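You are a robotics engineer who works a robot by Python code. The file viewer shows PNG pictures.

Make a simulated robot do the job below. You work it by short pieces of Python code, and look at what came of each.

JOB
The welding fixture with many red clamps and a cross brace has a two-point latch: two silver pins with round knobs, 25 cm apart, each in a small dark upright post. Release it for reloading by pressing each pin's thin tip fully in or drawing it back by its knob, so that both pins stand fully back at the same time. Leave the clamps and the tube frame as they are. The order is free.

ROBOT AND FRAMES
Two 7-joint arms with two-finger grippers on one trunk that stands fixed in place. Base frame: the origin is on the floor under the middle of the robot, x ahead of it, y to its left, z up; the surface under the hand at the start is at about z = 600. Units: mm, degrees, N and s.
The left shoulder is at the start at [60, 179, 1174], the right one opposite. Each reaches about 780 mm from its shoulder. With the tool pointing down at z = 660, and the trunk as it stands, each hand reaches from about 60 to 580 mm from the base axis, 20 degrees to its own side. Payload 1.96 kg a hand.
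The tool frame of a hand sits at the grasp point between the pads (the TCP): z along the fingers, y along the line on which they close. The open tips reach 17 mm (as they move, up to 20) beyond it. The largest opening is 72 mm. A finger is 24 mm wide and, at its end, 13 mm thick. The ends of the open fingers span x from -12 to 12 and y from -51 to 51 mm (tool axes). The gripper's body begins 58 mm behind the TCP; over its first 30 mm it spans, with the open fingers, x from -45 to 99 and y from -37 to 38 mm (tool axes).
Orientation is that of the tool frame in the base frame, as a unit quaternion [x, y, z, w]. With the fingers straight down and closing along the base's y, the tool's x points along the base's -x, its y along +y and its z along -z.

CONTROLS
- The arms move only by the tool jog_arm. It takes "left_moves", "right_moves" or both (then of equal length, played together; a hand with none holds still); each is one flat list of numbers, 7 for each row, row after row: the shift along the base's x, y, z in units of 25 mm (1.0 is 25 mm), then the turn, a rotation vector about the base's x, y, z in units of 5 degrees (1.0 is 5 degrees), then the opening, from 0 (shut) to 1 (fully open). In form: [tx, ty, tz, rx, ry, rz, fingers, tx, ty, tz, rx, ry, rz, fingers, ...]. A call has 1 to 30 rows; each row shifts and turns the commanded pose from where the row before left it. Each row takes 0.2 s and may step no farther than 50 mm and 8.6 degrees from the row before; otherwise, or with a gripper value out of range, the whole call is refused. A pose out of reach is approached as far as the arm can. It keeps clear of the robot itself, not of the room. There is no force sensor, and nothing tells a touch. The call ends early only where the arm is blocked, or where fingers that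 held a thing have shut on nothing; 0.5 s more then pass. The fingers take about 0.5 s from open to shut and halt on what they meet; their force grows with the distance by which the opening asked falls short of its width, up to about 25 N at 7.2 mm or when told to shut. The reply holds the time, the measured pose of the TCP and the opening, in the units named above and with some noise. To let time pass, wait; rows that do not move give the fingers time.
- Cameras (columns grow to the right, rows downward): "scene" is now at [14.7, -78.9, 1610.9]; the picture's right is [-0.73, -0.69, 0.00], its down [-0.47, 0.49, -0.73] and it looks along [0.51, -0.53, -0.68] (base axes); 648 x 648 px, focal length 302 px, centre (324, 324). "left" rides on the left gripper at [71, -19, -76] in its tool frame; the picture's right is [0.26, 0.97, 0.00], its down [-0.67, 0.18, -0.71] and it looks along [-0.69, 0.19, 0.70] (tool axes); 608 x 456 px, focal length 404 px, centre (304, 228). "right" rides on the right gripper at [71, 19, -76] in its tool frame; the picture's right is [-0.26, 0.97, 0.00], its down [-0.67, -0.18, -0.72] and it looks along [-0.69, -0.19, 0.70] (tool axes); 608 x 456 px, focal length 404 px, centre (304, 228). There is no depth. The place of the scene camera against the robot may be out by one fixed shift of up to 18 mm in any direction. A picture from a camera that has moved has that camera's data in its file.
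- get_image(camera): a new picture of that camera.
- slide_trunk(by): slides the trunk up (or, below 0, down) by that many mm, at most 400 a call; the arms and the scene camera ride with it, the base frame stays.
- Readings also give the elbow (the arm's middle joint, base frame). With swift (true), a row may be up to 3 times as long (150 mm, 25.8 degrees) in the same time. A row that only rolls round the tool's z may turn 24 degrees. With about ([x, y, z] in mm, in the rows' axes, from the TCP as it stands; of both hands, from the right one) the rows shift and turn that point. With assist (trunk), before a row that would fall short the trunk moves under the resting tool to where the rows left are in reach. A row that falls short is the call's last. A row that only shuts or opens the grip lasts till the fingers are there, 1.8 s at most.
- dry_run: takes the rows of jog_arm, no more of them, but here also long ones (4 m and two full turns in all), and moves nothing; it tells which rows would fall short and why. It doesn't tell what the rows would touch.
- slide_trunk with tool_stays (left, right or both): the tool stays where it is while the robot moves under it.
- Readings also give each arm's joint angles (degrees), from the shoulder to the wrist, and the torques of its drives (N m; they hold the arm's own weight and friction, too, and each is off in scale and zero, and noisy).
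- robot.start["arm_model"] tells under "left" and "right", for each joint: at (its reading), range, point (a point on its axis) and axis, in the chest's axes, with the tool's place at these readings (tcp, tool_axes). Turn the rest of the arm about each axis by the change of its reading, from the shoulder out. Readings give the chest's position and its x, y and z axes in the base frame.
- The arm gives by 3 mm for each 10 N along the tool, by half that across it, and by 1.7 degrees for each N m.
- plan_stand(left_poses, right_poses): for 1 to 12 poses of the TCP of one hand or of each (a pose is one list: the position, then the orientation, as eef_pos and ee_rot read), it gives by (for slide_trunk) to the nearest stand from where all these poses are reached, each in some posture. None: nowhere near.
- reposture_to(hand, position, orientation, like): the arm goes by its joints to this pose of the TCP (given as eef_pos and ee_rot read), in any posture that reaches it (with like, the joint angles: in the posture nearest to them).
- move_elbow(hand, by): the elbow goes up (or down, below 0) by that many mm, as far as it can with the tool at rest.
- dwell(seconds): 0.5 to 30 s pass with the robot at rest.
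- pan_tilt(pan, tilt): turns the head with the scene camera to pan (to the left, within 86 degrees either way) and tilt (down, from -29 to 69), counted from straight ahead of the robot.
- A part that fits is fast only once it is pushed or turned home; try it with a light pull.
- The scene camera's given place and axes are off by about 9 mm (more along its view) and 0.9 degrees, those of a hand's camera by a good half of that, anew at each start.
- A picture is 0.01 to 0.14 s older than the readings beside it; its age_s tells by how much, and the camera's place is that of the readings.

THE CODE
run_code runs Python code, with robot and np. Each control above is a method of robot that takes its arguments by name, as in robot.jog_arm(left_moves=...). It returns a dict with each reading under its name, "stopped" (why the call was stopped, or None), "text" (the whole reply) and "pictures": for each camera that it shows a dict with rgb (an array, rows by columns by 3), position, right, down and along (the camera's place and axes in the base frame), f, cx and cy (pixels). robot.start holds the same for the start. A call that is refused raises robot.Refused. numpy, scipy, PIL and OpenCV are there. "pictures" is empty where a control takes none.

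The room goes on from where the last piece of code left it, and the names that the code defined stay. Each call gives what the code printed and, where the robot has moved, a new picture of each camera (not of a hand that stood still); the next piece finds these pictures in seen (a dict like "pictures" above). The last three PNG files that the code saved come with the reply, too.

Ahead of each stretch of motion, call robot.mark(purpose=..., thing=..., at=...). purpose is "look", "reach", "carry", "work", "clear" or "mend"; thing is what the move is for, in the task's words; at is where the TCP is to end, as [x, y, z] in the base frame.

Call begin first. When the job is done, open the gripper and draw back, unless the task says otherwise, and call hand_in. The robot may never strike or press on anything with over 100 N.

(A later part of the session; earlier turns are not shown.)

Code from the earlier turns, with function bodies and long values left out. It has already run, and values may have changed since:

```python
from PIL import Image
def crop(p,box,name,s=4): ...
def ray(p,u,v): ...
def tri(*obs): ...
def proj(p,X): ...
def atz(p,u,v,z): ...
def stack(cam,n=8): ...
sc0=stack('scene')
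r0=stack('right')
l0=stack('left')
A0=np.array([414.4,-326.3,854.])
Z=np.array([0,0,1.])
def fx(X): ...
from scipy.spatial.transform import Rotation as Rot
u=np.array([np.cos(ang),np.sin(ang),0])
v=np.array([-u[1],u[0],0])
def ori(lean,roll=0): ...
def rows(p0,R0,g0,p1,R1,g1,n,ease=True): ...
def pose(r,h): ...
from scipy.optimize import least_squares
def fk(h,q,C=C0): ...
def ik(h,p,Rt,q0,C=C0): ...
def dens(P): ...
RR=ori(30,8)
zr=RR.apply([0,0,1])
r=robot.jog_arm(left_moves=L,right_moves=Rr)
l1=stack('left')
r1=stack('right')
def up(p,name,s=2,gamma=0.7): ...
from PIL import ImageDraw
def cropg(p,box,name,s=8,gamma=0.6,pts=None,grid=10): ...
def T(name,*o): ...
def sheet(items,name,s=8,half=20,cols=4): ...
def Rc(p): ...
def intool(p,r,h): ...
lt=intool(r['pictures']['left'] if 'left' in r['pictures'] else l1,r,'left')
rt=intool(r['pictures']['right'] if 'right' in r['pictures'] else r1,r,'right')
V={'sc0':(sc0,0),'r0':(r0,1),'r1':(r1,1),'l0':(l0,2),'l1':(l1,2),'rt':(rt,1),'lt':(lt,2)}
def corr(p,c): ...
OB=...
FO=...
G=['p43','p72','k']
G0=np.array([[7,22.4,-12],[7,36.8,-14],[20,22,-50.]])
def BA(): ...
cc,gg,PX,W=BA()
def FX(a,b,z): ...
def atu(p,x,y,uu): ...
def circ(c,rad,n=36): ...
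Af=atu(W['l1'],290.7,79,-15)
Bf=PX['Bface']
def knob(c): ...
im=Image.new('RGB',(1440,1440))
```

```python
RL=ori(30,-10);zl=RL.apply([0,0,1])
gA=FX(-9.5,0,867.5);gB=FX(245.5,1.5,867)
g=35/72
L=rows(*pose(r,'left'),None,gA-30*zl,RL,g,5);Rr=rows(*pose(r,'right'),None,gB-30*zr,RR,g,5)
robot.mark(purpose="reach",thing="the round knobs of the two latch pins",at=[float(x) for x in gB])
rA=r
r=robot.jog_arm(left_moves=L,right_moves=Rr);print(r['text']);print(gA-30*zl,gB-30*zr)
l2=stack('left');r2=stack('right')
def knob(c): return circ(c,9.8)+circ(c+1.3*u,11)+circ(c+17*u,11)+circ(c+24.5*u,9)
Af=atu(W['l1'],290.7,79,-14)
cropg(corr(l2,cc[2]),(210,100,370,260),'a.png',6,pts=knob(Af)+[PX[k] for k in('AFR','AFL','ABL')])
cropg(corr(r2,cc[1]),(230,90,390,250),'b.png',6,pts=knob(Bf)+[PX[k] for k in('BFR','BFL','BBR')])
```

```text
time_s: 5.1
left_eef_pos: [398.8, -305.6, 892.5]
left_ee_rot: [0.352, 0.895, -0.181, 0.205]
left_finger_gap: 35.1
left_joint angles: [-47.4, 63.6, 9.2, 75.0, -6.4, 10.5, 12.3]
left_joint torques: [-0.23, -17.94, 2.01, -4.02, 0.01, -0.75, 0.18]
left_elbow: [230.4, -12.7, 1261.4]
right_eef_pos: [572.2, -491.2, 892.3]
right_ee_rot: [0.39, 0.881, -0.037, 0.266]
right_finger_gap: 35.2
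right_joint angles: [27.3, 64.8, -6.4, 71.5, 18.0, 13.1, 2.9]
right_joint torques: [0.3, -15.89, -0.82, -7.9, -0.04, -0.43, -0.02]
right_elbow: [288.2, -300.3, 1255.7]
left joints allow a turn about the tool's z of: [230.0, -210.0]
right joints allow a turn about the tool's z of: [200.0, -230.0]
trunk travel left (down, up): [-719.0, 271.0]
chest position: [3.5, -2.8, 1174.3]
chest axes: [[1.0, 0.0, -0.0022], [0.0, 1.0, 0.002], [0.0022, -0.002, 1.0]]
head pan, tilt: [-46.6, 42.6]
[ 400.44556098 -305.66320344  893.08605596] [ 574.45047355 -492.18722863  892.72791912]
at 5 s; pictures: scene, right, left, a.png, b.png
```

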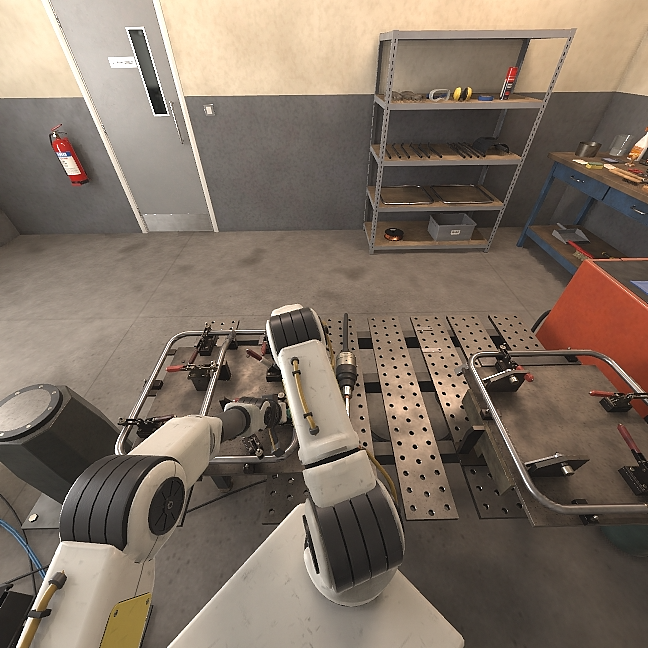

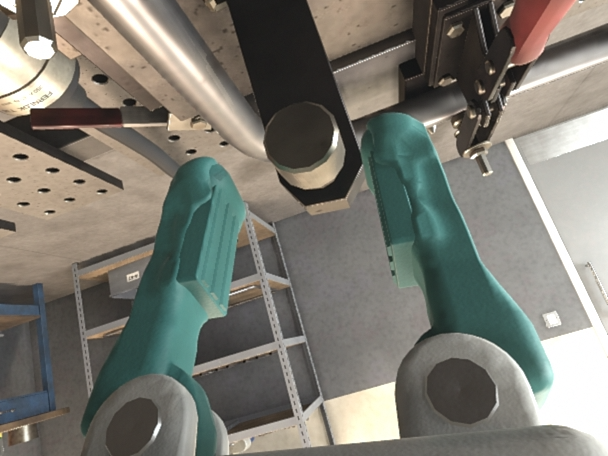

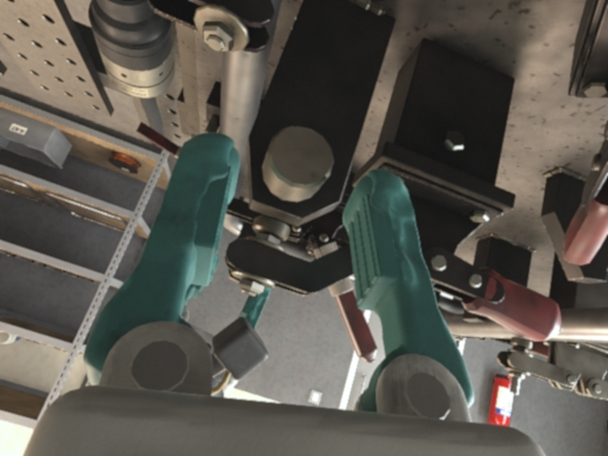

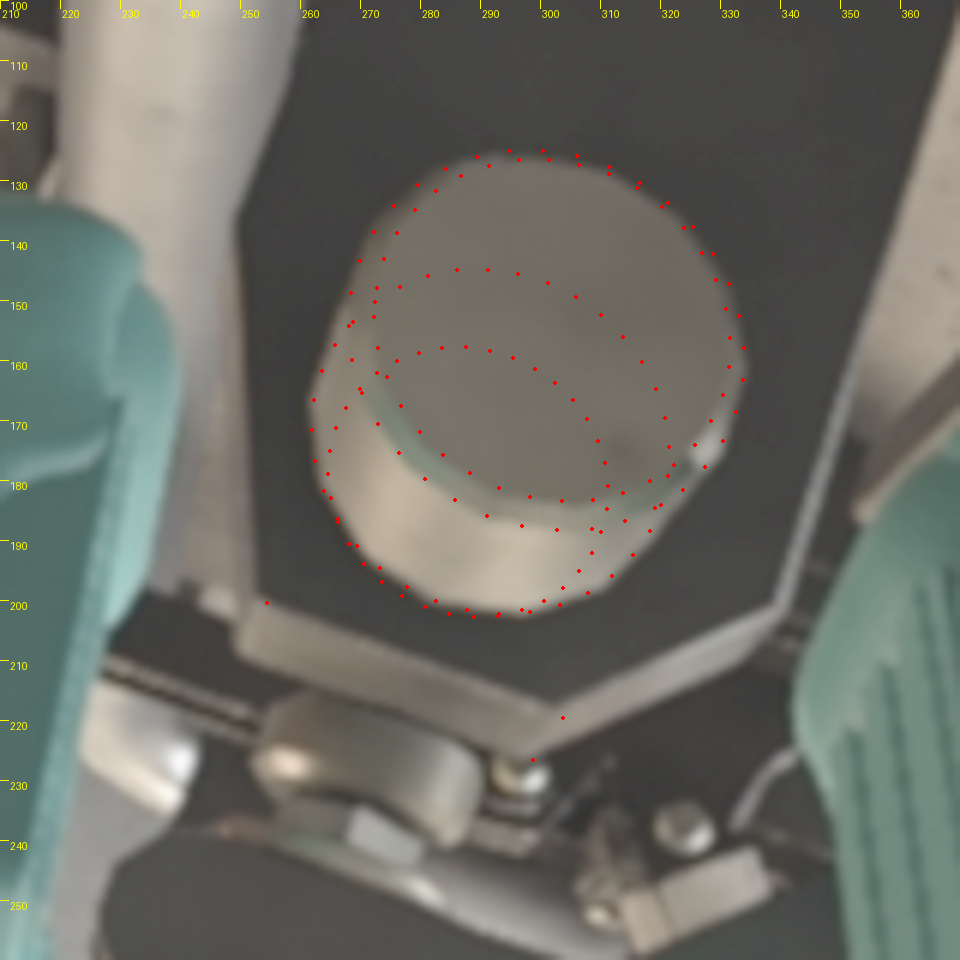

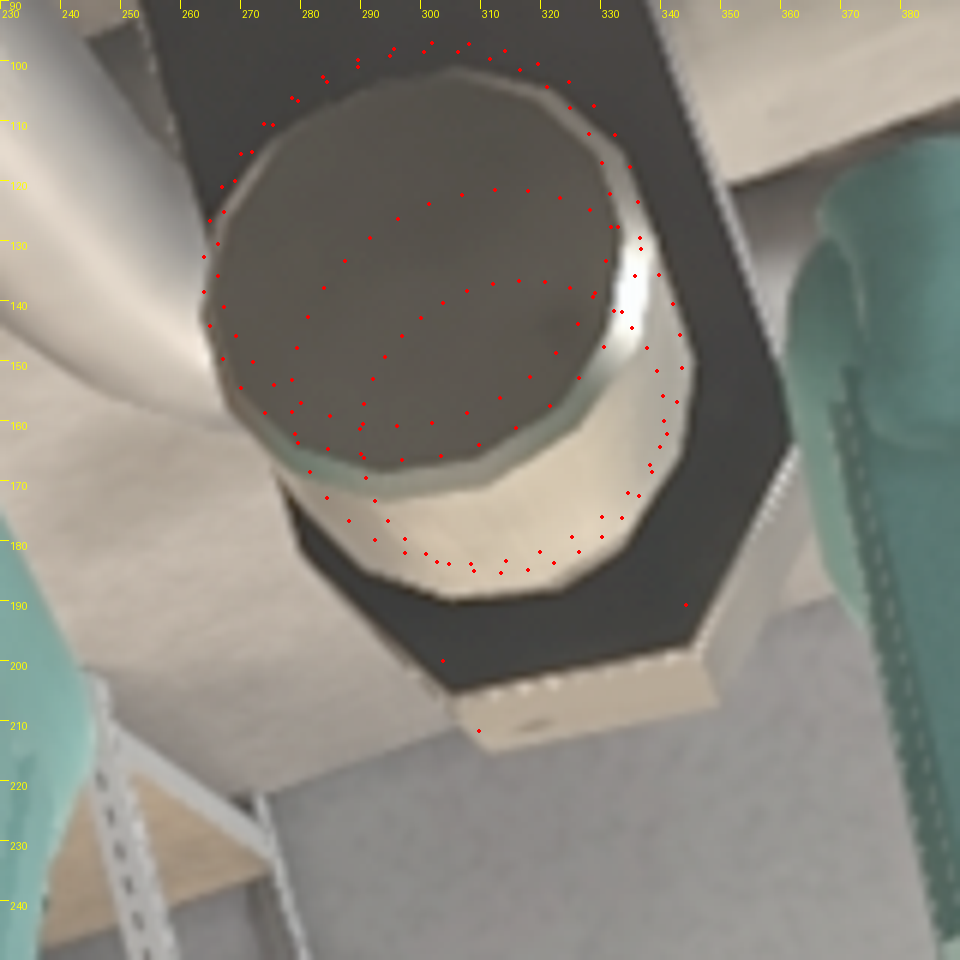

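```python
V['r2']=(r2,1);V['l2']=(l2,2)
OB['Bface']['r2']=(300.2,135.7);OB['BFR']['r2']=(305,206);OB['BFL']['r2']=(345.5,197.5);OB['BBR']['r2']=(311.5,215.7)
OB['AFR']['l2']=(252.3,199.5);OB['AFL']['l2']=(303,218.5);OB['ABL']['l2']=(297.5,226.3)
OB['Aface']={'l1':(290.7,79),'l2':(302.5,155.7),'sc0':(281.7,415.3)}
OB['switch']['r2']=(552,319.2);OB['switch']['l2']=(315.7,397.5)
OB['farsp']['r2']=(487.7,173.5);OB['C1top']={'r2':(38,47),'r0':(272,272.3)};OB['C3top']={'l2':(216,41),'r0':(406.5,101)}
cc,gg,PX,W=BA()
for h,k in(('left','Aface'),('right','Bface')):
    t,R=pose(r,h);print(h,R.inv().apply(PX[k]-t).round(1))
print(intool(l2,r,'left')['position'],intool(r2,r,'right')['position'])
```

```text
cost 23.205439270704503 180 2.8590436202947465
[[-1.85 -2.03  2.44  0.15 -0.22  0.11  0.28]
 [ 1.89  0.95  9.25 -0.77  0.43  0.36 -0.64]
 [ 3.63 -0.04 -5.99 -0.38 -0.42  0.16  0.46]]
[[5.41 5.22 8.88 0.26 0.3  0.35 0.91]
 [0.31 1.49 2.18 0.13 0.19 0.15 0.51]
 [0.3  1.55 2.45 0.13 0.2  0.19 0.68]]
[[  7.1  20.9 -22.6]
 [  7.1  27.5 -22.8]
 [  8.6  23.9 -50.4]]
Bface [ 583.1 -496.5  870.6] [239.6   1.  870.6] [1.4 1.9 1.8] {'r1': [0.3, 0.4], 'r0': [-0.1, 0.5], 'l1': [0.1, 0.6], 'r2': [-1.2, -1.6]}
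BFR [ 594.6 -519.4  882.6] [264.   -6.8 882.6] [1.6 2.1 1.7] {'r1': [0.5, 0.8], 'r0': [0.4, -0.0], 'r2': [-0.8, -0.7]}
BFL [ 603.8 -509.1  884.6] [263.1   7.  884.6] [1.6 2.  1.7] {'r1': [0.5, 0.0], 'r0': [-0.1, 0.1], 'l1': [-0.7, 0.8], 'r2': [-0.5, -1.1]}
BBR [ 601.  -526.   883.9] [273.2  -6.9 883.9] [1.5 2.1 1.6] {'r1': [0.7, 0.3], 'r0': [0.1, -0.1], 'r2': [-0.8, -0.2]}
AFR [ 416.8 -342.4  881.3] [ 13.2  -9.6 881.3] [1.6 1.3 1.4] {'l1': [-0.4, -0.4], 'r0': [-0.5, -0.6], 'l2': [1.1, 1.5]}
AFL [ 430.  -327.9  881.7] [ 12.1  10.  881.7] [1.7 1.4 1.3] {'l1': [0.1, -0.2], 'r0': [-0.6, -0.9], 'l2': [0.4, 1.6]}
ABL [ 438.  -335.5  881.8] [ 23.2  10.4 881.8] [1.7 1.4 1.3] {'l1': [-0.1, 0.0], 'r0': [-0.6, -1.0], 'l2': [0.6, 1.0]}
C2 [ 436.4 -345.6  910.5] [ 29.2   2.2 910.5] [1.5 1.3 1.3] {'l1': [-0.0, 0.1], 'r0': [-0.0, -0.2], 'sc0': [-0.2, -0.3]}
white [ 630.2 -375.7  916.2] [186.5 119.3 916.2] [2.9 2.  1.6] {'l1': [-0.1, -0.9], 'r0': [0.2, 2.2], 'sc0': [-0.0, 0.9]}
switch [ 3017.6 -1750.9  1189.8] [2840.7  858.3 1189.8] [79.6 45.9  8.6] {'r1': [0.1, 0.5], 'l1': [0.5, 0.0], 'sc0': [0.3, -0.0], 'r2': [0.0, -0.1], 'l2': [-0.2, -0.4]}
shelf [ 1619.7 -2478.3     4.9] [2379.7 -648.7    4.9] [52.5 92.8 44.9] {'r1': [-0.0, -0.0], 'sc0': [-0.0, -0.0]}
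door [ 3143.4 -1585.4    49.3] [2810.9 1063.9   49.3] [138.9  65.4  51.1] {'r1': [-0.1, 0.1], 'sc0': [-0.2, 0.1]}
farsp [ 744.4 -537.6  861.5] [382.1  87.3 861.5] [3.4 2.7 1.8] {'r1': [0.6, 0.7], 'r0': [0.1, -1.0], 'l1': [-0.3, -0.1], 'sc0': [0.1, -0.3], 'r2': [-0.2, -0.3]}
stud [ 470.6 -458.8  812.9] [133.9 -52.8 812.9] [1.6 1.7 1.9] {'l1': [-0.1, -0.4], 'r0': [0.1, 0.3], 'sc0': [-0.4, -0.3]}
C1 [ 523.5 -487.9  843.3] [191.7 -35.4 843.3] [6.6 3.1 6.1] {'sc0': [0.0, -0.0], 'r0': [0.0, -0.0]}
C3 [ 376.3 -338.3  842.2] [-18.2 -35.6 842.2] [3.4 1.3 5.2] {'sc0': [0.0, 0.0], 'r0': [-0.0, 0.0]}
C4 [ 382.6 -216.8  841.4] [-100.4   54.   841.4] [3.  2.2 3.7] {'sc0': [0.1, 0.2], 'r0': [0.0, 0.1]}
Aface [ 406.6 -318.2  869. ] [-11.3   0.1 869. ] [2.2 2.  1.9] {'l1': [0.3, -0.0], 'l2': [-0.2, 0.1], 'sc0': [0.3, 0.1]}
C1top [ 522.9 -487.8  860.8] [191.3 -35.8 860.8] [1.2 1.7 1.9] {'r2': [-0.1, -0.5], 'r0': [-0.4, 0.8]}
C3top [ 374.9 -338.6  847.9] [-18.9 -36.8 847.9] [1.6 1.2 1.4] {'l2': [0.2, 0.5], 'r0': [-0.2, -0.7]}
[[1.1, -1.0], [0.1, -0.1], [-0.1, 0.3], [-0.2, 0.6], [-0.3, 0.8], [-0.2, -0.4], [0.8, -0.7], [1.1, 0.4], [0.7, 0.3], [0.2, -0.0], [-0.2, 0.2], [0.7, -0.3], [0.1, -0.2], [-0.2, -0.7], [1.1, 0.0], [-1.1, 0.7], [-0.4, 1.1], [-0.1, -0.1], [-0.7, -1.5], [-0.3, -0.1]]
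left [-0.6  1.1 27.8]
right [ 1.3  0.9 24.8]
[ 69.59099733 -20.47557054 -75.06466613] [ 69.71496342  18.13255803 -77.46434156]
at 5 s; pictures: none, as the robot has not moved
```

```python
def tcp_from(p,h,R): return np.array(p['position'])-R.apply([71,-19 if h=='left' else 19,-76])
pl=(2*tcp_from(l2,'left',RL)+pose(r,'left')[0])/3;pr=(2*tcp_from(r2,'right',RR)+pose(r,'right')[0])/3
print(fx(pl),fx(pr))
gA=FX(-8,0,868.5);gB=FX(244.5,1.2,869.3)
L=rows(pl,RL,None,gA,RL,g,4)+[0]*6+[0.];Rr=rows(pr,RR,None,gB,RR,g,4)+[0]*6+[0.]
r=robot.jog_arm(left_moves=L,right_moves=Rr);print(r['text'])
l3=stack('left');r3=stack('right');rG=r
print(fx(tcp_from(l3,'left',RL)),fx(tcp_from(r3,'right',RR)))
cropg(corr(l3,cc[2]),(180,100,420,320),'a.png',4,pts=knob(PX['Aface'])+[PX[k] for k in('AFR','AFL','ABL')],grid=20)
cropg(corr(r3,cc[1]),(180,100,420,320),'b.png',4,pts=knob(PX['Bface'])+[PX[k] for k in('BFR','BFL','BBR')],grid=20)
```

```text
[-24.7   2.8 892.5] [228.4  -3.8 893.3]
time_s: 7.0
left_eef_pos: [409.8, -320.0, 869.7]
left_ee_rot: [0.35, 0.896, -0.179, 0.204]
left_finger_gap: 17.0
left_joint angles: [-48.1, 71.0, 9.2, 65.1, -6.5, 13.3, 11.9]
left_joint torques: [1.68, -18.59, 1.39, -5.73, -0.22, -1.23, 0.05]
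left_elbow: [234.0, -22.9, 1228.4]
right_eef_pos: [586.4, -498.9, 869.2]
right_ee_rot: [0.39, 0.881, -0.036, 0.265]
right_finger_gap: 17.5
right_joint angles: [26.9, 72.3, -7.6, 61.7, 18.1, 15.6, 4.4]
right_joint torques: [0.52, -17.99, -1.12, -9.24, -0.03, -0.72, -0.02]
right_elbow: [298.7, -303.7, 1220.9]
left joints allow a turn about the tool's z of: [220.0, -210.0]
right joints allow a turn about the tool's z of: [200.0, -230.0]
trunk travel left (down, up): [-719.0, 271.0]
chest position: [0.9, -2.4, 1174.6]
chest axes: [[1.0, -0.0001, -0.0014], [0.0001, 1.0, 0.0019], [0.0014, -0.0019, 1.0]]
head pan, tilt: [-46.6, 42.6]
[ -7.   -0.3 868.8] [244.    0.9 869.2]
at 7 s; pictures: scene, right, left, a.png, b.png
```

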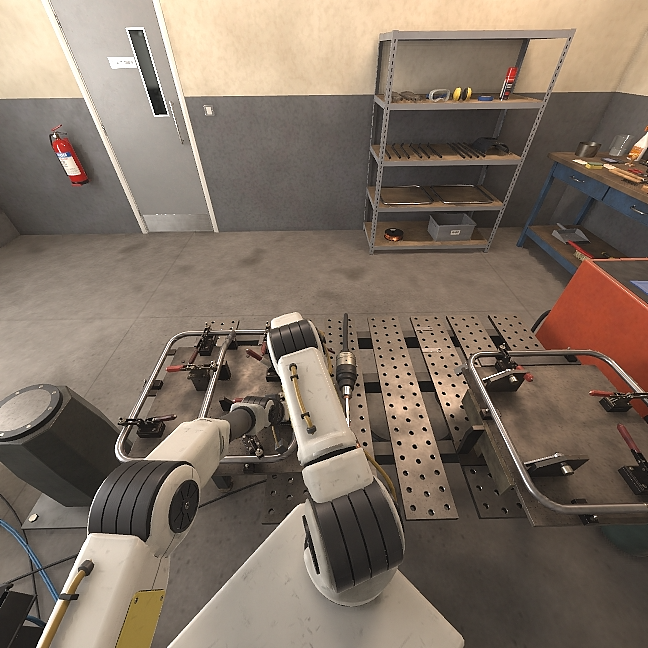

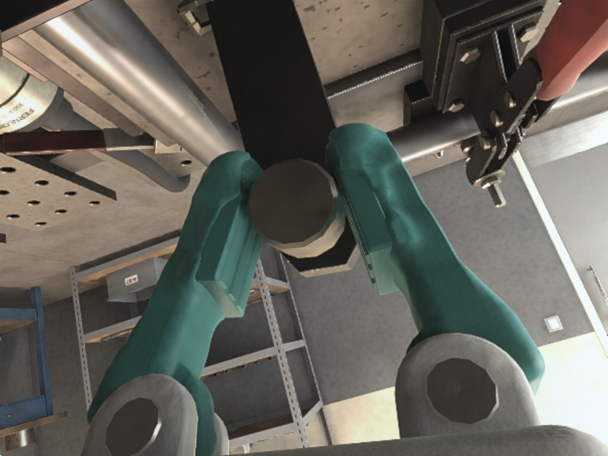

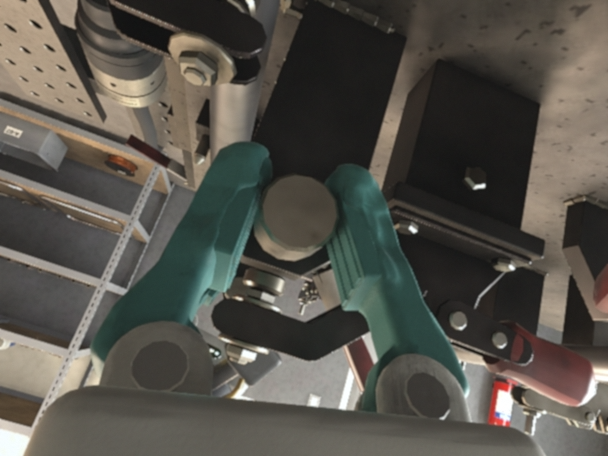

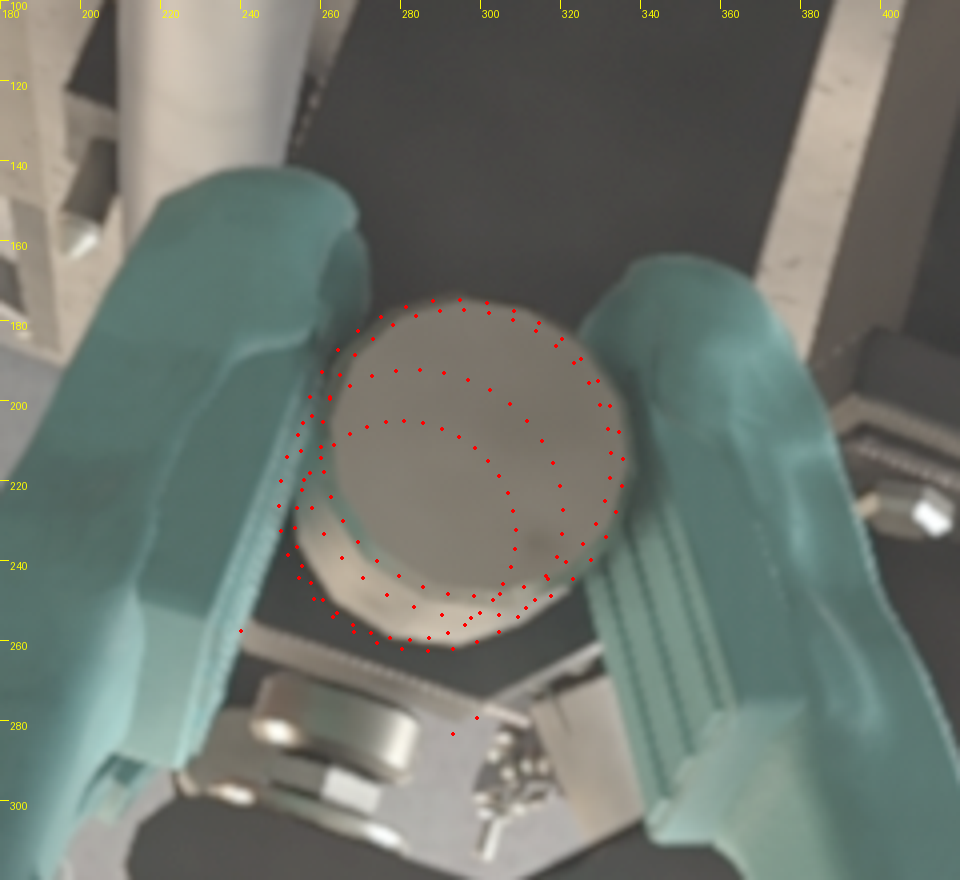

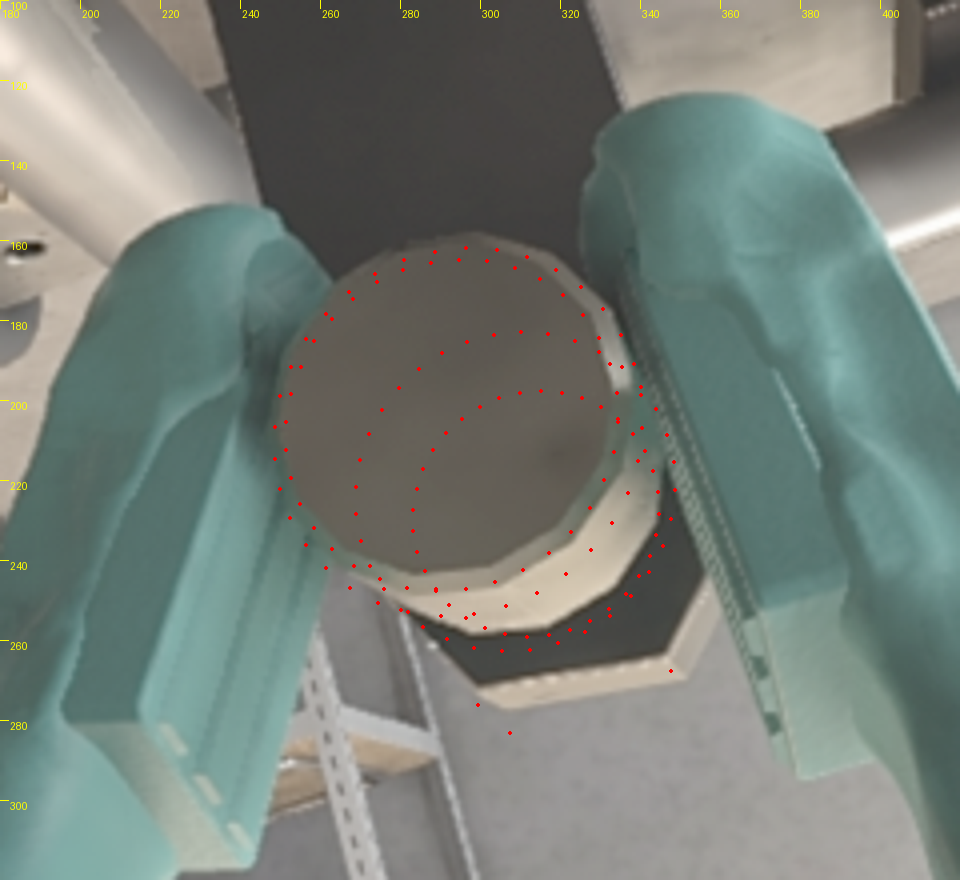

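```python
c=PX['Aface']
pts=[c+u*(k-fx(c)[0]) for k in (23,30,35,40,45,50)]+circ(c+u*(40-fx(c)[0]),5,18)
cropg(W['r0'],(380,160,440,220),'a.png',14,pts=pts)
c=PX['Bface']
pts=[c+u*(k-fx(c)[0]) for k in (273,280,285,290,295,300)]+circ(c+u*(290-fx(c)[0]),5,18)
im=Image.new('RGB',(1400,700));im.paste(cropg(W['r0'],(245,305,295,355),None,14,pts=pts),(0,0));im.paste(cropg(W['r1'],(280,70,380,170),None,7,pts=pts),(700,0));im.save('b.png')
def force(h,ra,rb):
    q=np.array(rb[h+'_joint angles']);J=np.array([(fk(h,q+np.eye(7)[i]*.1)[0][-1]-fk(h,q)[0][-1])/np.radians(.1)/1000 for i in range(7)])
    dt=np.array(rb[h+'_joint torques'])-np.array(ra[h+'_joint torques'])
    w=np.array([1,1,1,1,4,4,4.]);F=np.linalg.lstsq(J*w[:,None],dt*w,rcond=None)[0];return np.array([F@u,F@v,F[2]]).round(1)
```

```text
at 7 s; pictures: a.png, b.png
```

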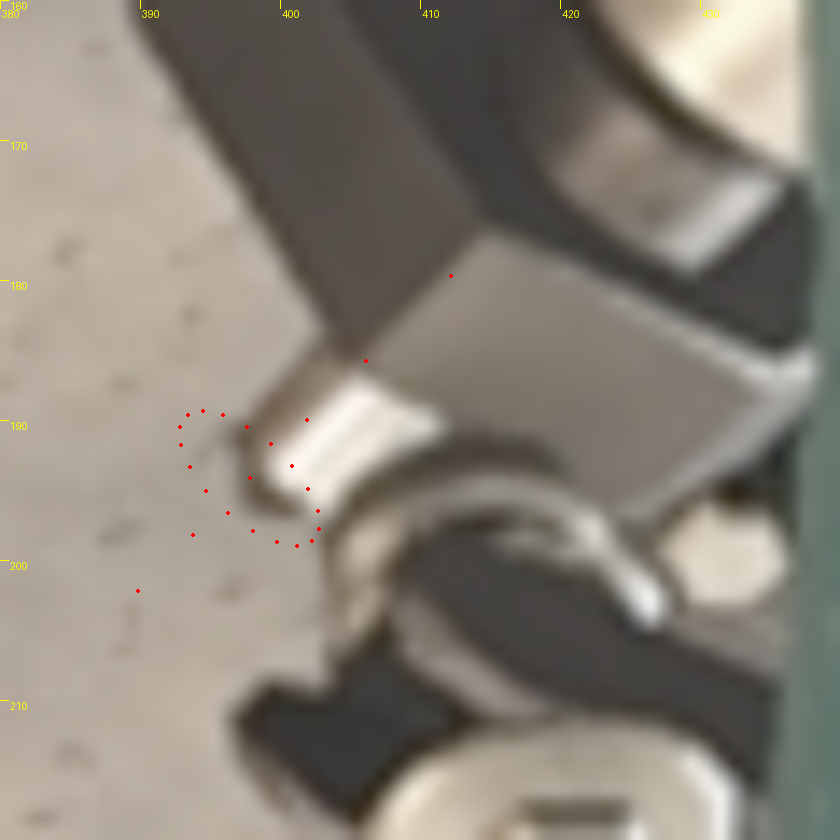

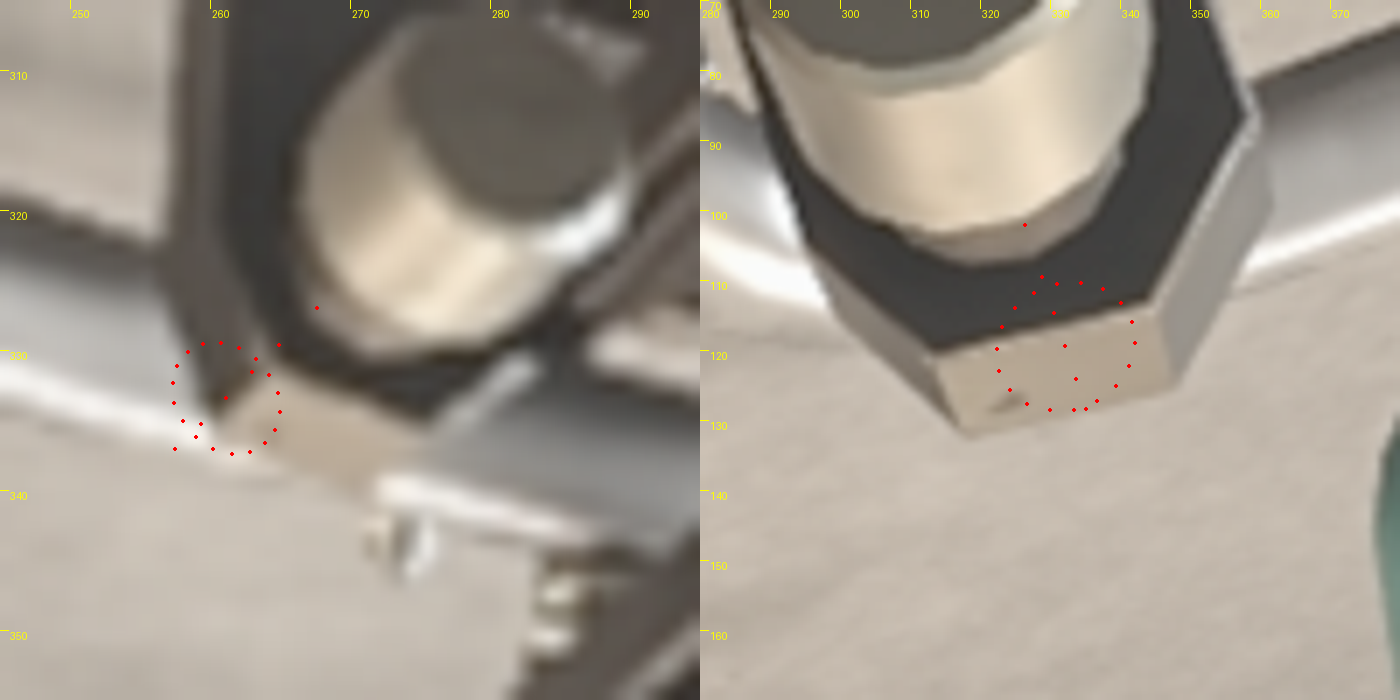

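```python
robot.mark(purpose="work",thing="both latch pins, drawn back by their knobs",at=[float(x) for x in gB-12*u])
def pull(d,n):
    m=[float(x) for x in (list(-u*d/n/25)+[0,0,0,0])*n]
    return robot.jog_arm(left_moves=m,right_moves=m)
r=pull(12,5);print(r['text'])
l4=stack('left');r4=stack('right');r12=r
print(fx(tcp_from(l4,'left',RL)),fx(tcp_from(r4,'right',RR)),force('left',rG,r),force('right',rG,r))
def pair(a,b,name):
    im=Image.new('RGB',(1440,720));im.paste(cropg(a,(180,100,420,340),None,3,grid=20),(0,0));im.paste(cropg(b,(180,100,420,340),None,3,grid=20),(720,0));im.save(name)
pair(l3,l4,'a.png');pair(r3,r4,'b.png')
```

```text
time_s: 8.3
left_eef_pos: [401.6, -312.7, 869.0]
left_ee_rot: [0.35, 0.896, -0.181, 0.205]
left_finger_gap: 17.0
left_joint angles: [-48.2, 68.8, 8.9, 69.8, -6.4, 10.4, 12.2]
left_joint torques: [1.02, -18.14, 1.45, -4.26, -0.17, -0.16, 0.15]
left_elbow: [230.9, -23.4, 1236.7]
right_eef_pos: [580.7, -492.2, 869.2]
right_ee_rot: [0.39, 0.88, -0.037, 0.268]
right_finger_gap: 17.5
right_joint angles: [27.0, 69.9, -6.6, 66.7, 18.2, 12.5, 3.6]
right_joint torques: [2.1, -13.32, -2.74, -5.05, -0.22, 0.19, 0.03]
right_elbow: [295.8, -302.3, 1233.5]
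left joints allow a turn about the tool's z of: [230.0, -210.0]
right joints allow a turn about the tool's z of: [200.0, -230.0]
trunk travel left (down, up): [-719.0, 271.0]
chest position: [2.5, -2.5, 1173.3]
chest axes: [[1.0, 0.0002, -0.0028], [-0.0002, 1.0, 0.0022], [0.0028, -0.0022, 1.0]]
head pan, tilt: [-46.6, 42.6]
[-18.4   0.  868.3] [234.9   0.7 869. ] [-8.7  0.8  3.9] [-2.5 -4.  -6.2]
at 8 s; pictures: scene, right, left, a.png, b.png
```

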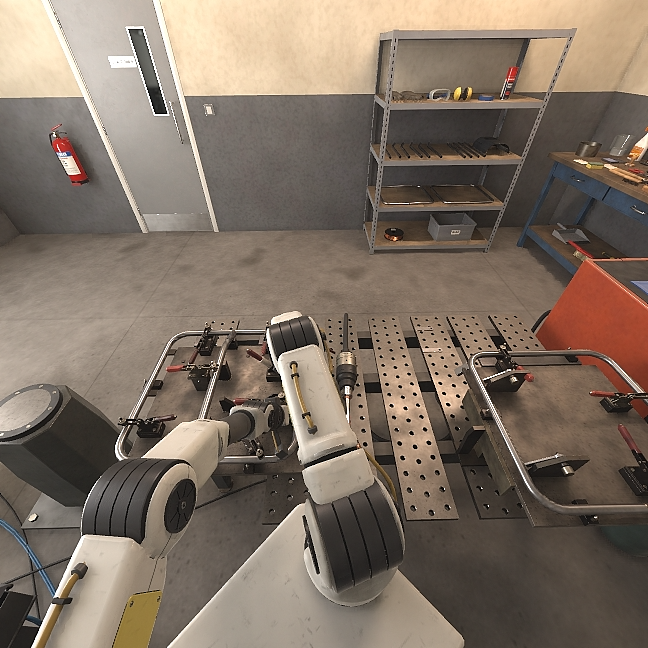

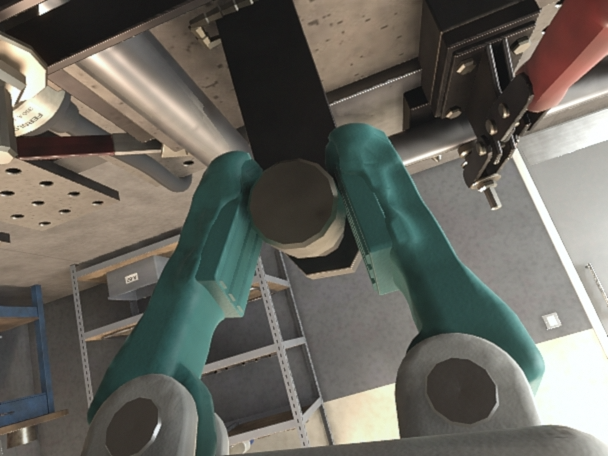

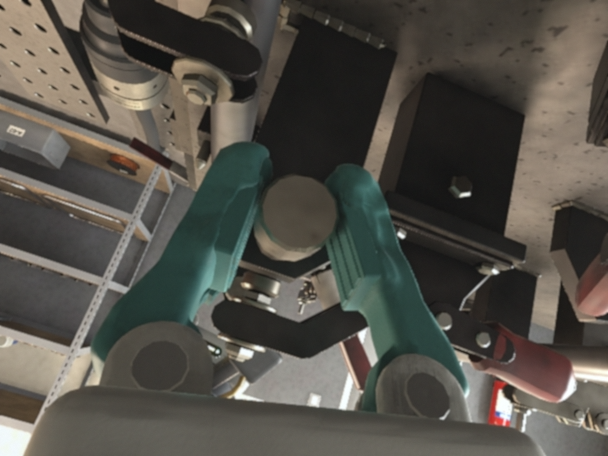

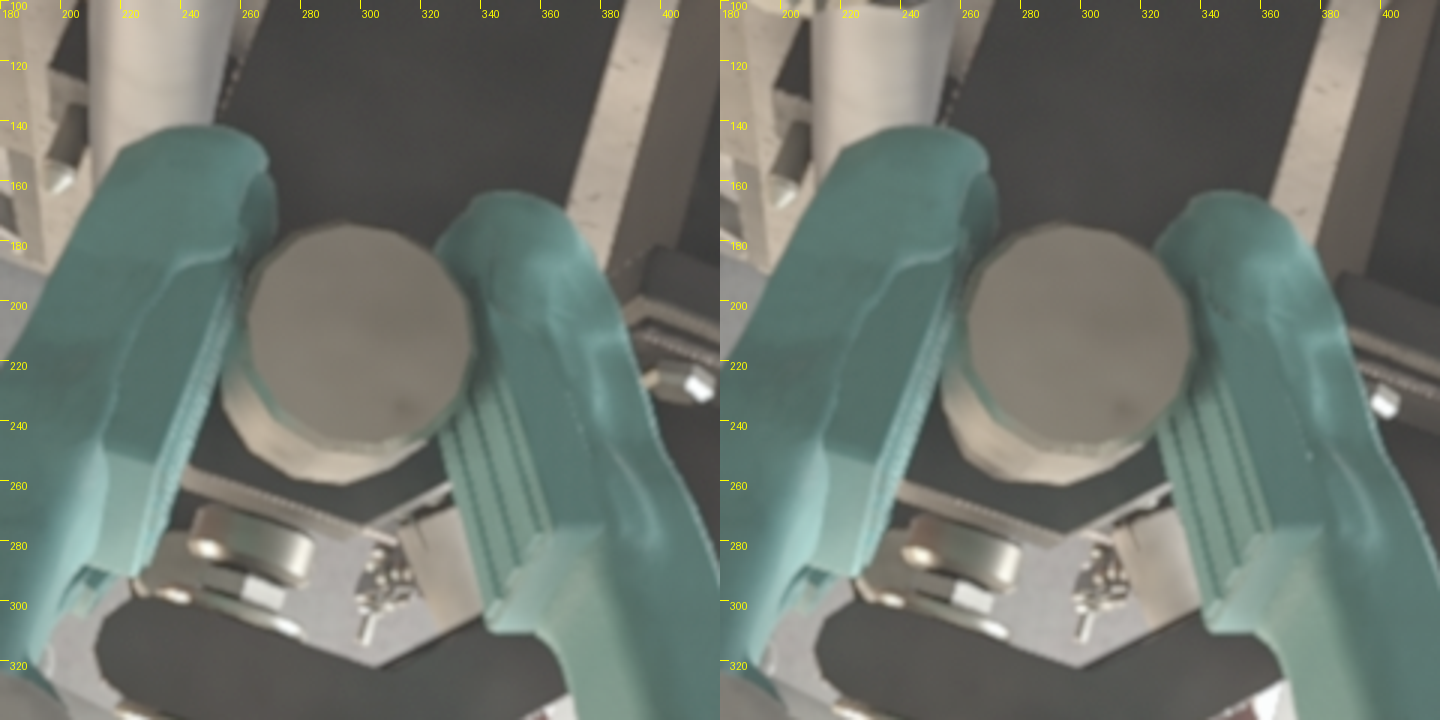

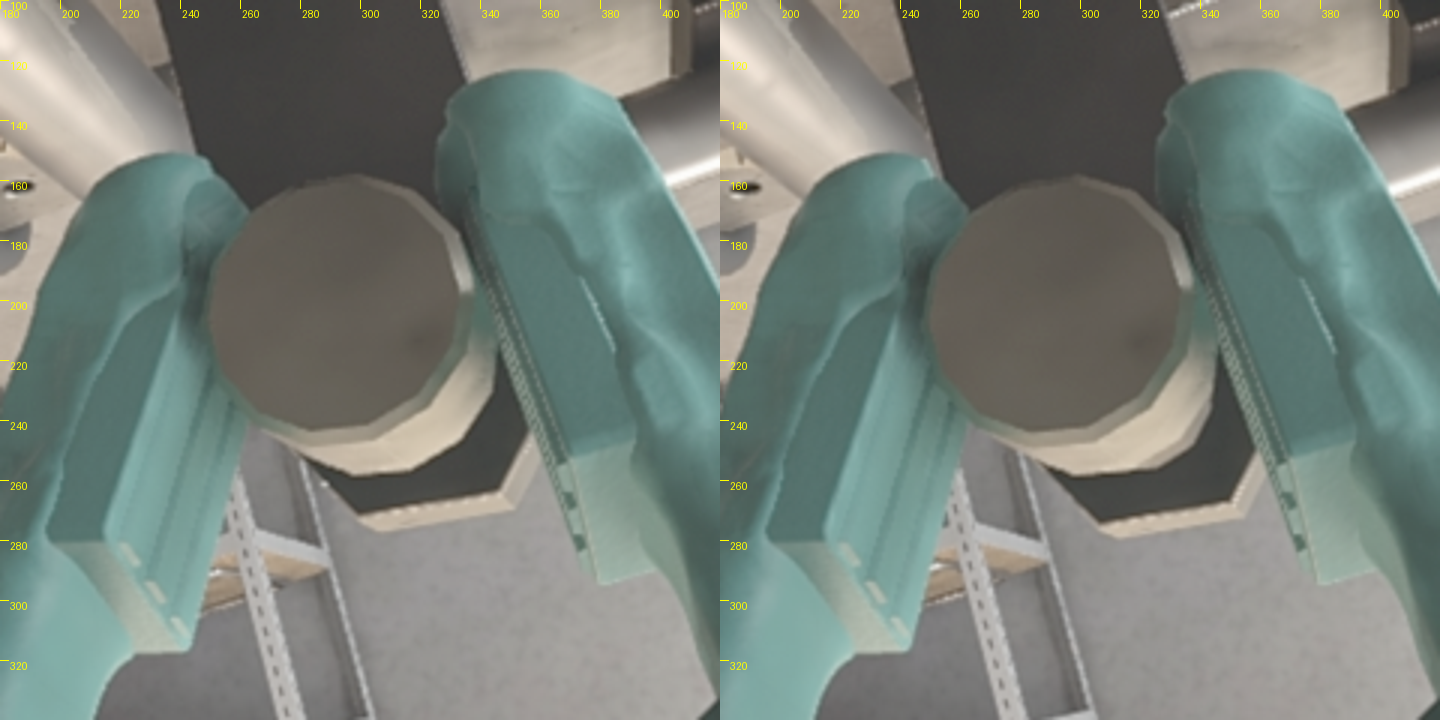

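```python
robot.mark(purpose="work",thing="both latch pins, drawn back by their knobs",at=[float(x) for x in gB-15*u])
r=pull(3,2);print(r['text'])
l5=stack('left');r5=stack('right');r15=r
print(fx(tcp_from(l5,'left',RL)),fx(tcp_from(r5,'right',RR)),force('left',r12,r),force('right',r12,r))
pair(l4,l5,'a.png');pair(r4,r5,'b.png')
import cv2
def track(a,b,pts,w=21):
    ga=cv2.cvtColor(a['rgb'],cv2.COLOR_RGB2GRAY);gb=cv2.cvtColor(b['rgb'],cv2.COLOR_RGB2GRAY)
    p=np.array(pts,np.float32).reshape(-1,1,2);q,_,_=cv2.calcOpticalFlowPyrLK(ga,gb,p,None,winSize=(w,w),maxLevel=3);return q.reshape(-1,2)
PLs=[(475,179),(198,70),(505,265),(458,320),(315,401),(14,132)];PRs=[(470,54),(499,203),(455,106),(525,33),(554,324),(131,281)]
for seq,p in(((l3,l4,l5),PLs),((r3,r4,r5),PRs)):
    for a,b in zip(seq,seq[1:]):
        q=track(a,b,p);print((q-p).round(1).tolist());p=q.astype(float)
```

```text
time_s: 9.2
left_eef_pos: [400.4, -312.7, 867.9]
left_ee_rot: [0.352, 0.895, -0.181, 0.205]
left_finger_gap: 17.0
left_joint angles: [-48.1, 68.4, 8.9, 70.8, -6.4, 9.9, 12.2]
left_joint torques: [0.39, -16.77, 1.4, -2.89, 0.01, -0.14, 0.12]
left_elbow: [230.2, -20.5, 1240.4]
right_eef_pos: [576.5, -489.7, 869.4]
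right_ee_rot: [0.39, 0.88, -0.037, 0.268]
right_finger_gap: 17.5
right_joint angles: [26.8, 69.0, -6.4, 68.6, 18.2, 11.5, 3.5]
right_joint torques: [0.94, -13.5, -1.71, -5.69, -0.14, 0.12, 0.02]
right_elbow: [295.1, -302.1, 1239.8]
left joints allow a turn about the tool's z of: [230.0, -210.0]
right joints allow a turn about the tool's z of: [200.0, -240.0]
trunk travel left (down, up): [-719.0, 271.0]
chest position: [1.5, -3.3, 1174.2]
chest axes: [[1.0, -0.0002, -0.0023], [0.0002, 1.0, 0.0024], [0.0023, -0.0024, 1.0]]
head pan, tilt: [-46.6, 42.6]
[-20.3  -0.8 867.2] [229.3   1.  870.2] [ 1.2 -1.2 -3.3] [ 0.8  2.3 -0.4]
[[-14.6, 8.2], [0.5, 21.3], [-16.4, 3.9], [-15.6, 0.6], [0.4, -0.2], [2.9, -0.8]]
[[-4.2, 2.2], [0.2, 5.8], [-4.5, 0.9], [-2.7, -0.5], [0.2, -0.1], [0.5, 0.2]]
[[-3.7, 11.7], [-4.3, 2.6], [-2.6, 6.9], [-6.3, 12.7], [-1.6, -2.9], [0.3, -1.8]]
[[-1.7, 6.9], [-2.1, 2.1], [-1.3, 4.6], [-3.3, 7.6], [-0.2, 0.0], [0.5, 0.1]]
at 9 s; pictures: scene, right, a.png, b.png
```

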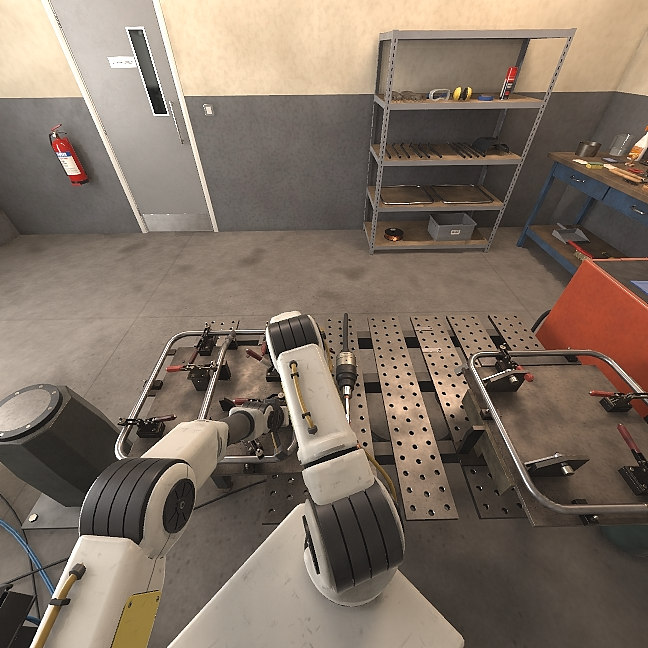

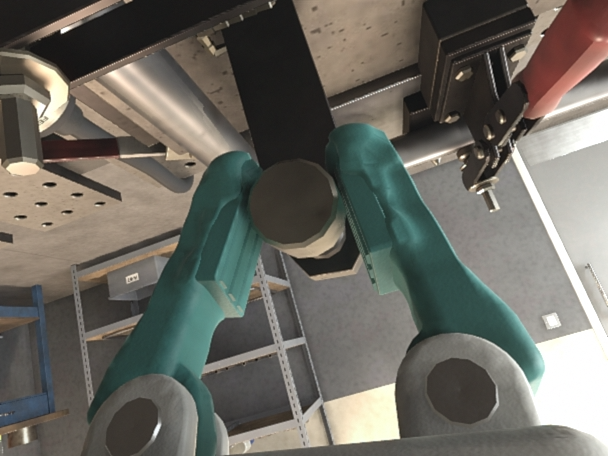

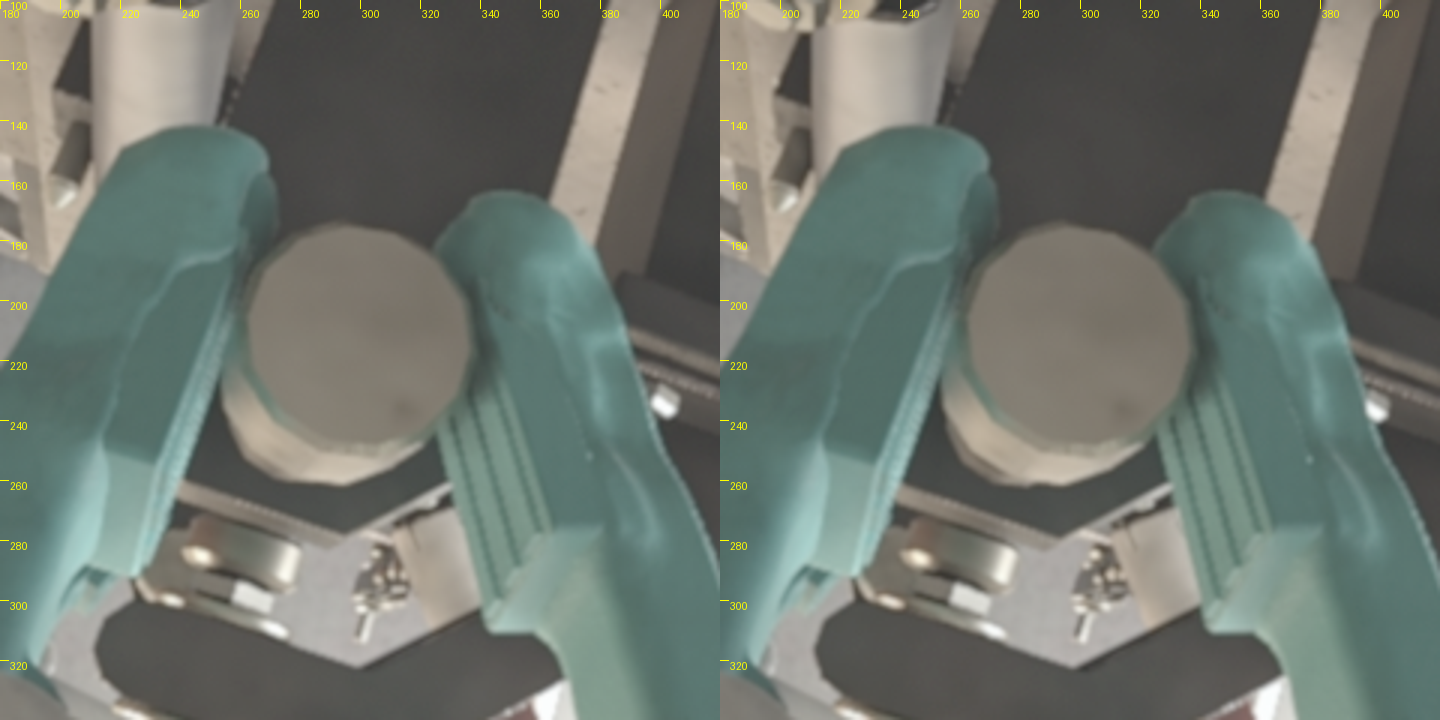

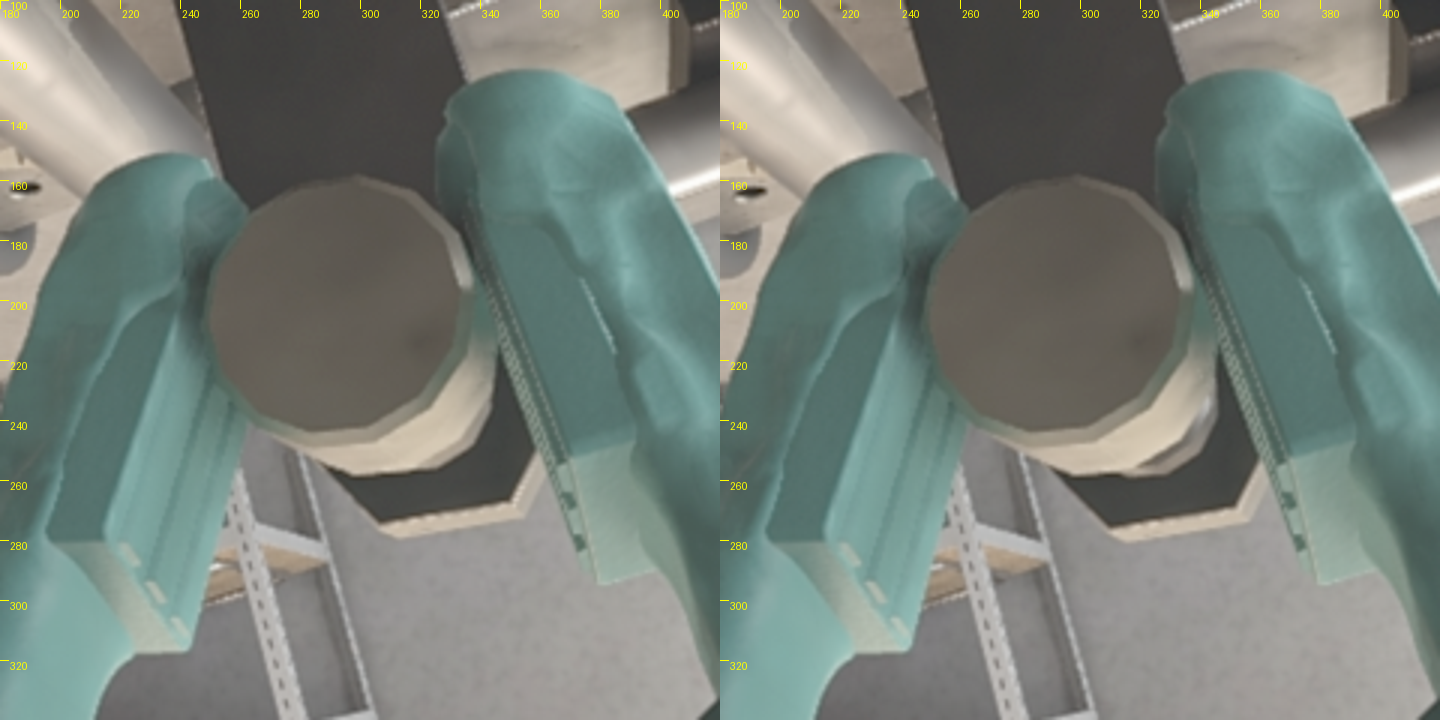

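```python
robot.mark(purpose="work",thing="both latch pins, drawn back by their knobs",at=[float(x) for x in gB-18*u])
r=pull(3,2);print(r['text'])
l6=stack('left');r6=stack('right');r18=r
print(fx(tcp_from(l6,'left',RL)),fx(tcp_from(r6,'right',RR)),force('left',r15,r),force('right',r15,r))
pair(l5,l6,'a.png');pair(r5,r6,'b.png')
for seq,p in(((l3,l4,l5,l6),PLs),((r3,r4,r5,r6),PRs)):
    for a,b in zip(seq,seq[1:]):
        q=track(a,b,p);print((q-p).round(1).tolist());p=q.astype(float)
```

```text
time_s: 9.9
left_eef_pos: [396.8, -309.7, 868.3]
left_ee_rot: [0.351, 0.895, -0.181, 0.206]
left_finger_gap: 17.0
left_joint angles: [-48.2, 67.6, 8.7, 72.3, -6.3, 9.0, 12.4]
left_joint torques: [0.76, -17.34, 1.35, -3.13, -0.13, -0.29, 0.13]
left_elbow: [230.3, -21.8, 1243.3]
right_eef_pos: [575.0, -488.1, 869.5]
right_ee_rot: [0.39, 0.88, -0.037, 0.268]
right_finger_gap: 17.5
right_joint angles: [26.8, 68.4, -6.2, 69.7, 18.2, 10.9, 3.4]
right_joint torques: [0.77, -13.12, -1.37, -3.51, -0.14, 0.32, -0.01]
right_elbow: [293.8, -300.6, 1240.8]
left joints allow a turn about the tool's z of: [230.0, -210.0]
right joints allow a turn about the tool's z of: [200.0, -240.0]
trunk travel left (down, up): [-719.0, 271.0]
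chest position: [1.8, -3.4, 1174.2]
chest axes: [[1.0, 0.0, -0.0026], [0.0, 1.0, 0.0025], [0.0026, -0.0025, 1.0]]
head pan, tilt: [-46.6, 42.6]
[-23.8  -1.3 868.1] [227.2   1.2 868.9] [0.5 0.5 0.7] [-2.1 -0.4 -0.2]
[[-14.6, 8.2], [0.5, 21.3], [-16.4, 3.9], [-15.6, 0.6], [0.4, -0.2], [2.9, -0.8]]
[[-4.2, 2.2], [0.2, 5.8], [-4.5, 0.9], [-2.7, -0.5], [0.2, -0.1], [0.5, 0.2]]
[[-4.8, 2.3], [0.1, 6.6], [-5.5, 0.9], [-3.0, -2.0], [-0.1, -0.3], [0.4, -0.2]]
[[-3.7, 11.7], [-4.3, 2.6], [-2.6, 6.9], [-6.3, 12.7], [-1.6, -2.9], [0.3, -1.8]]
[[-1.7, 6.9], [-2.1, 2.1], [-1.3, 4.6], [-3.3, 7.6], [-0.2, 0.0], [0.5, 0.1]]
[[-0.9, 3.1], [-1.0, 1.0], [-0.5, 2.0], [-1.5, 3.4], [-0.3, -0.3], [0.2, -0.2]]
at 10 s; pictures: scene, a.png, b.png
```

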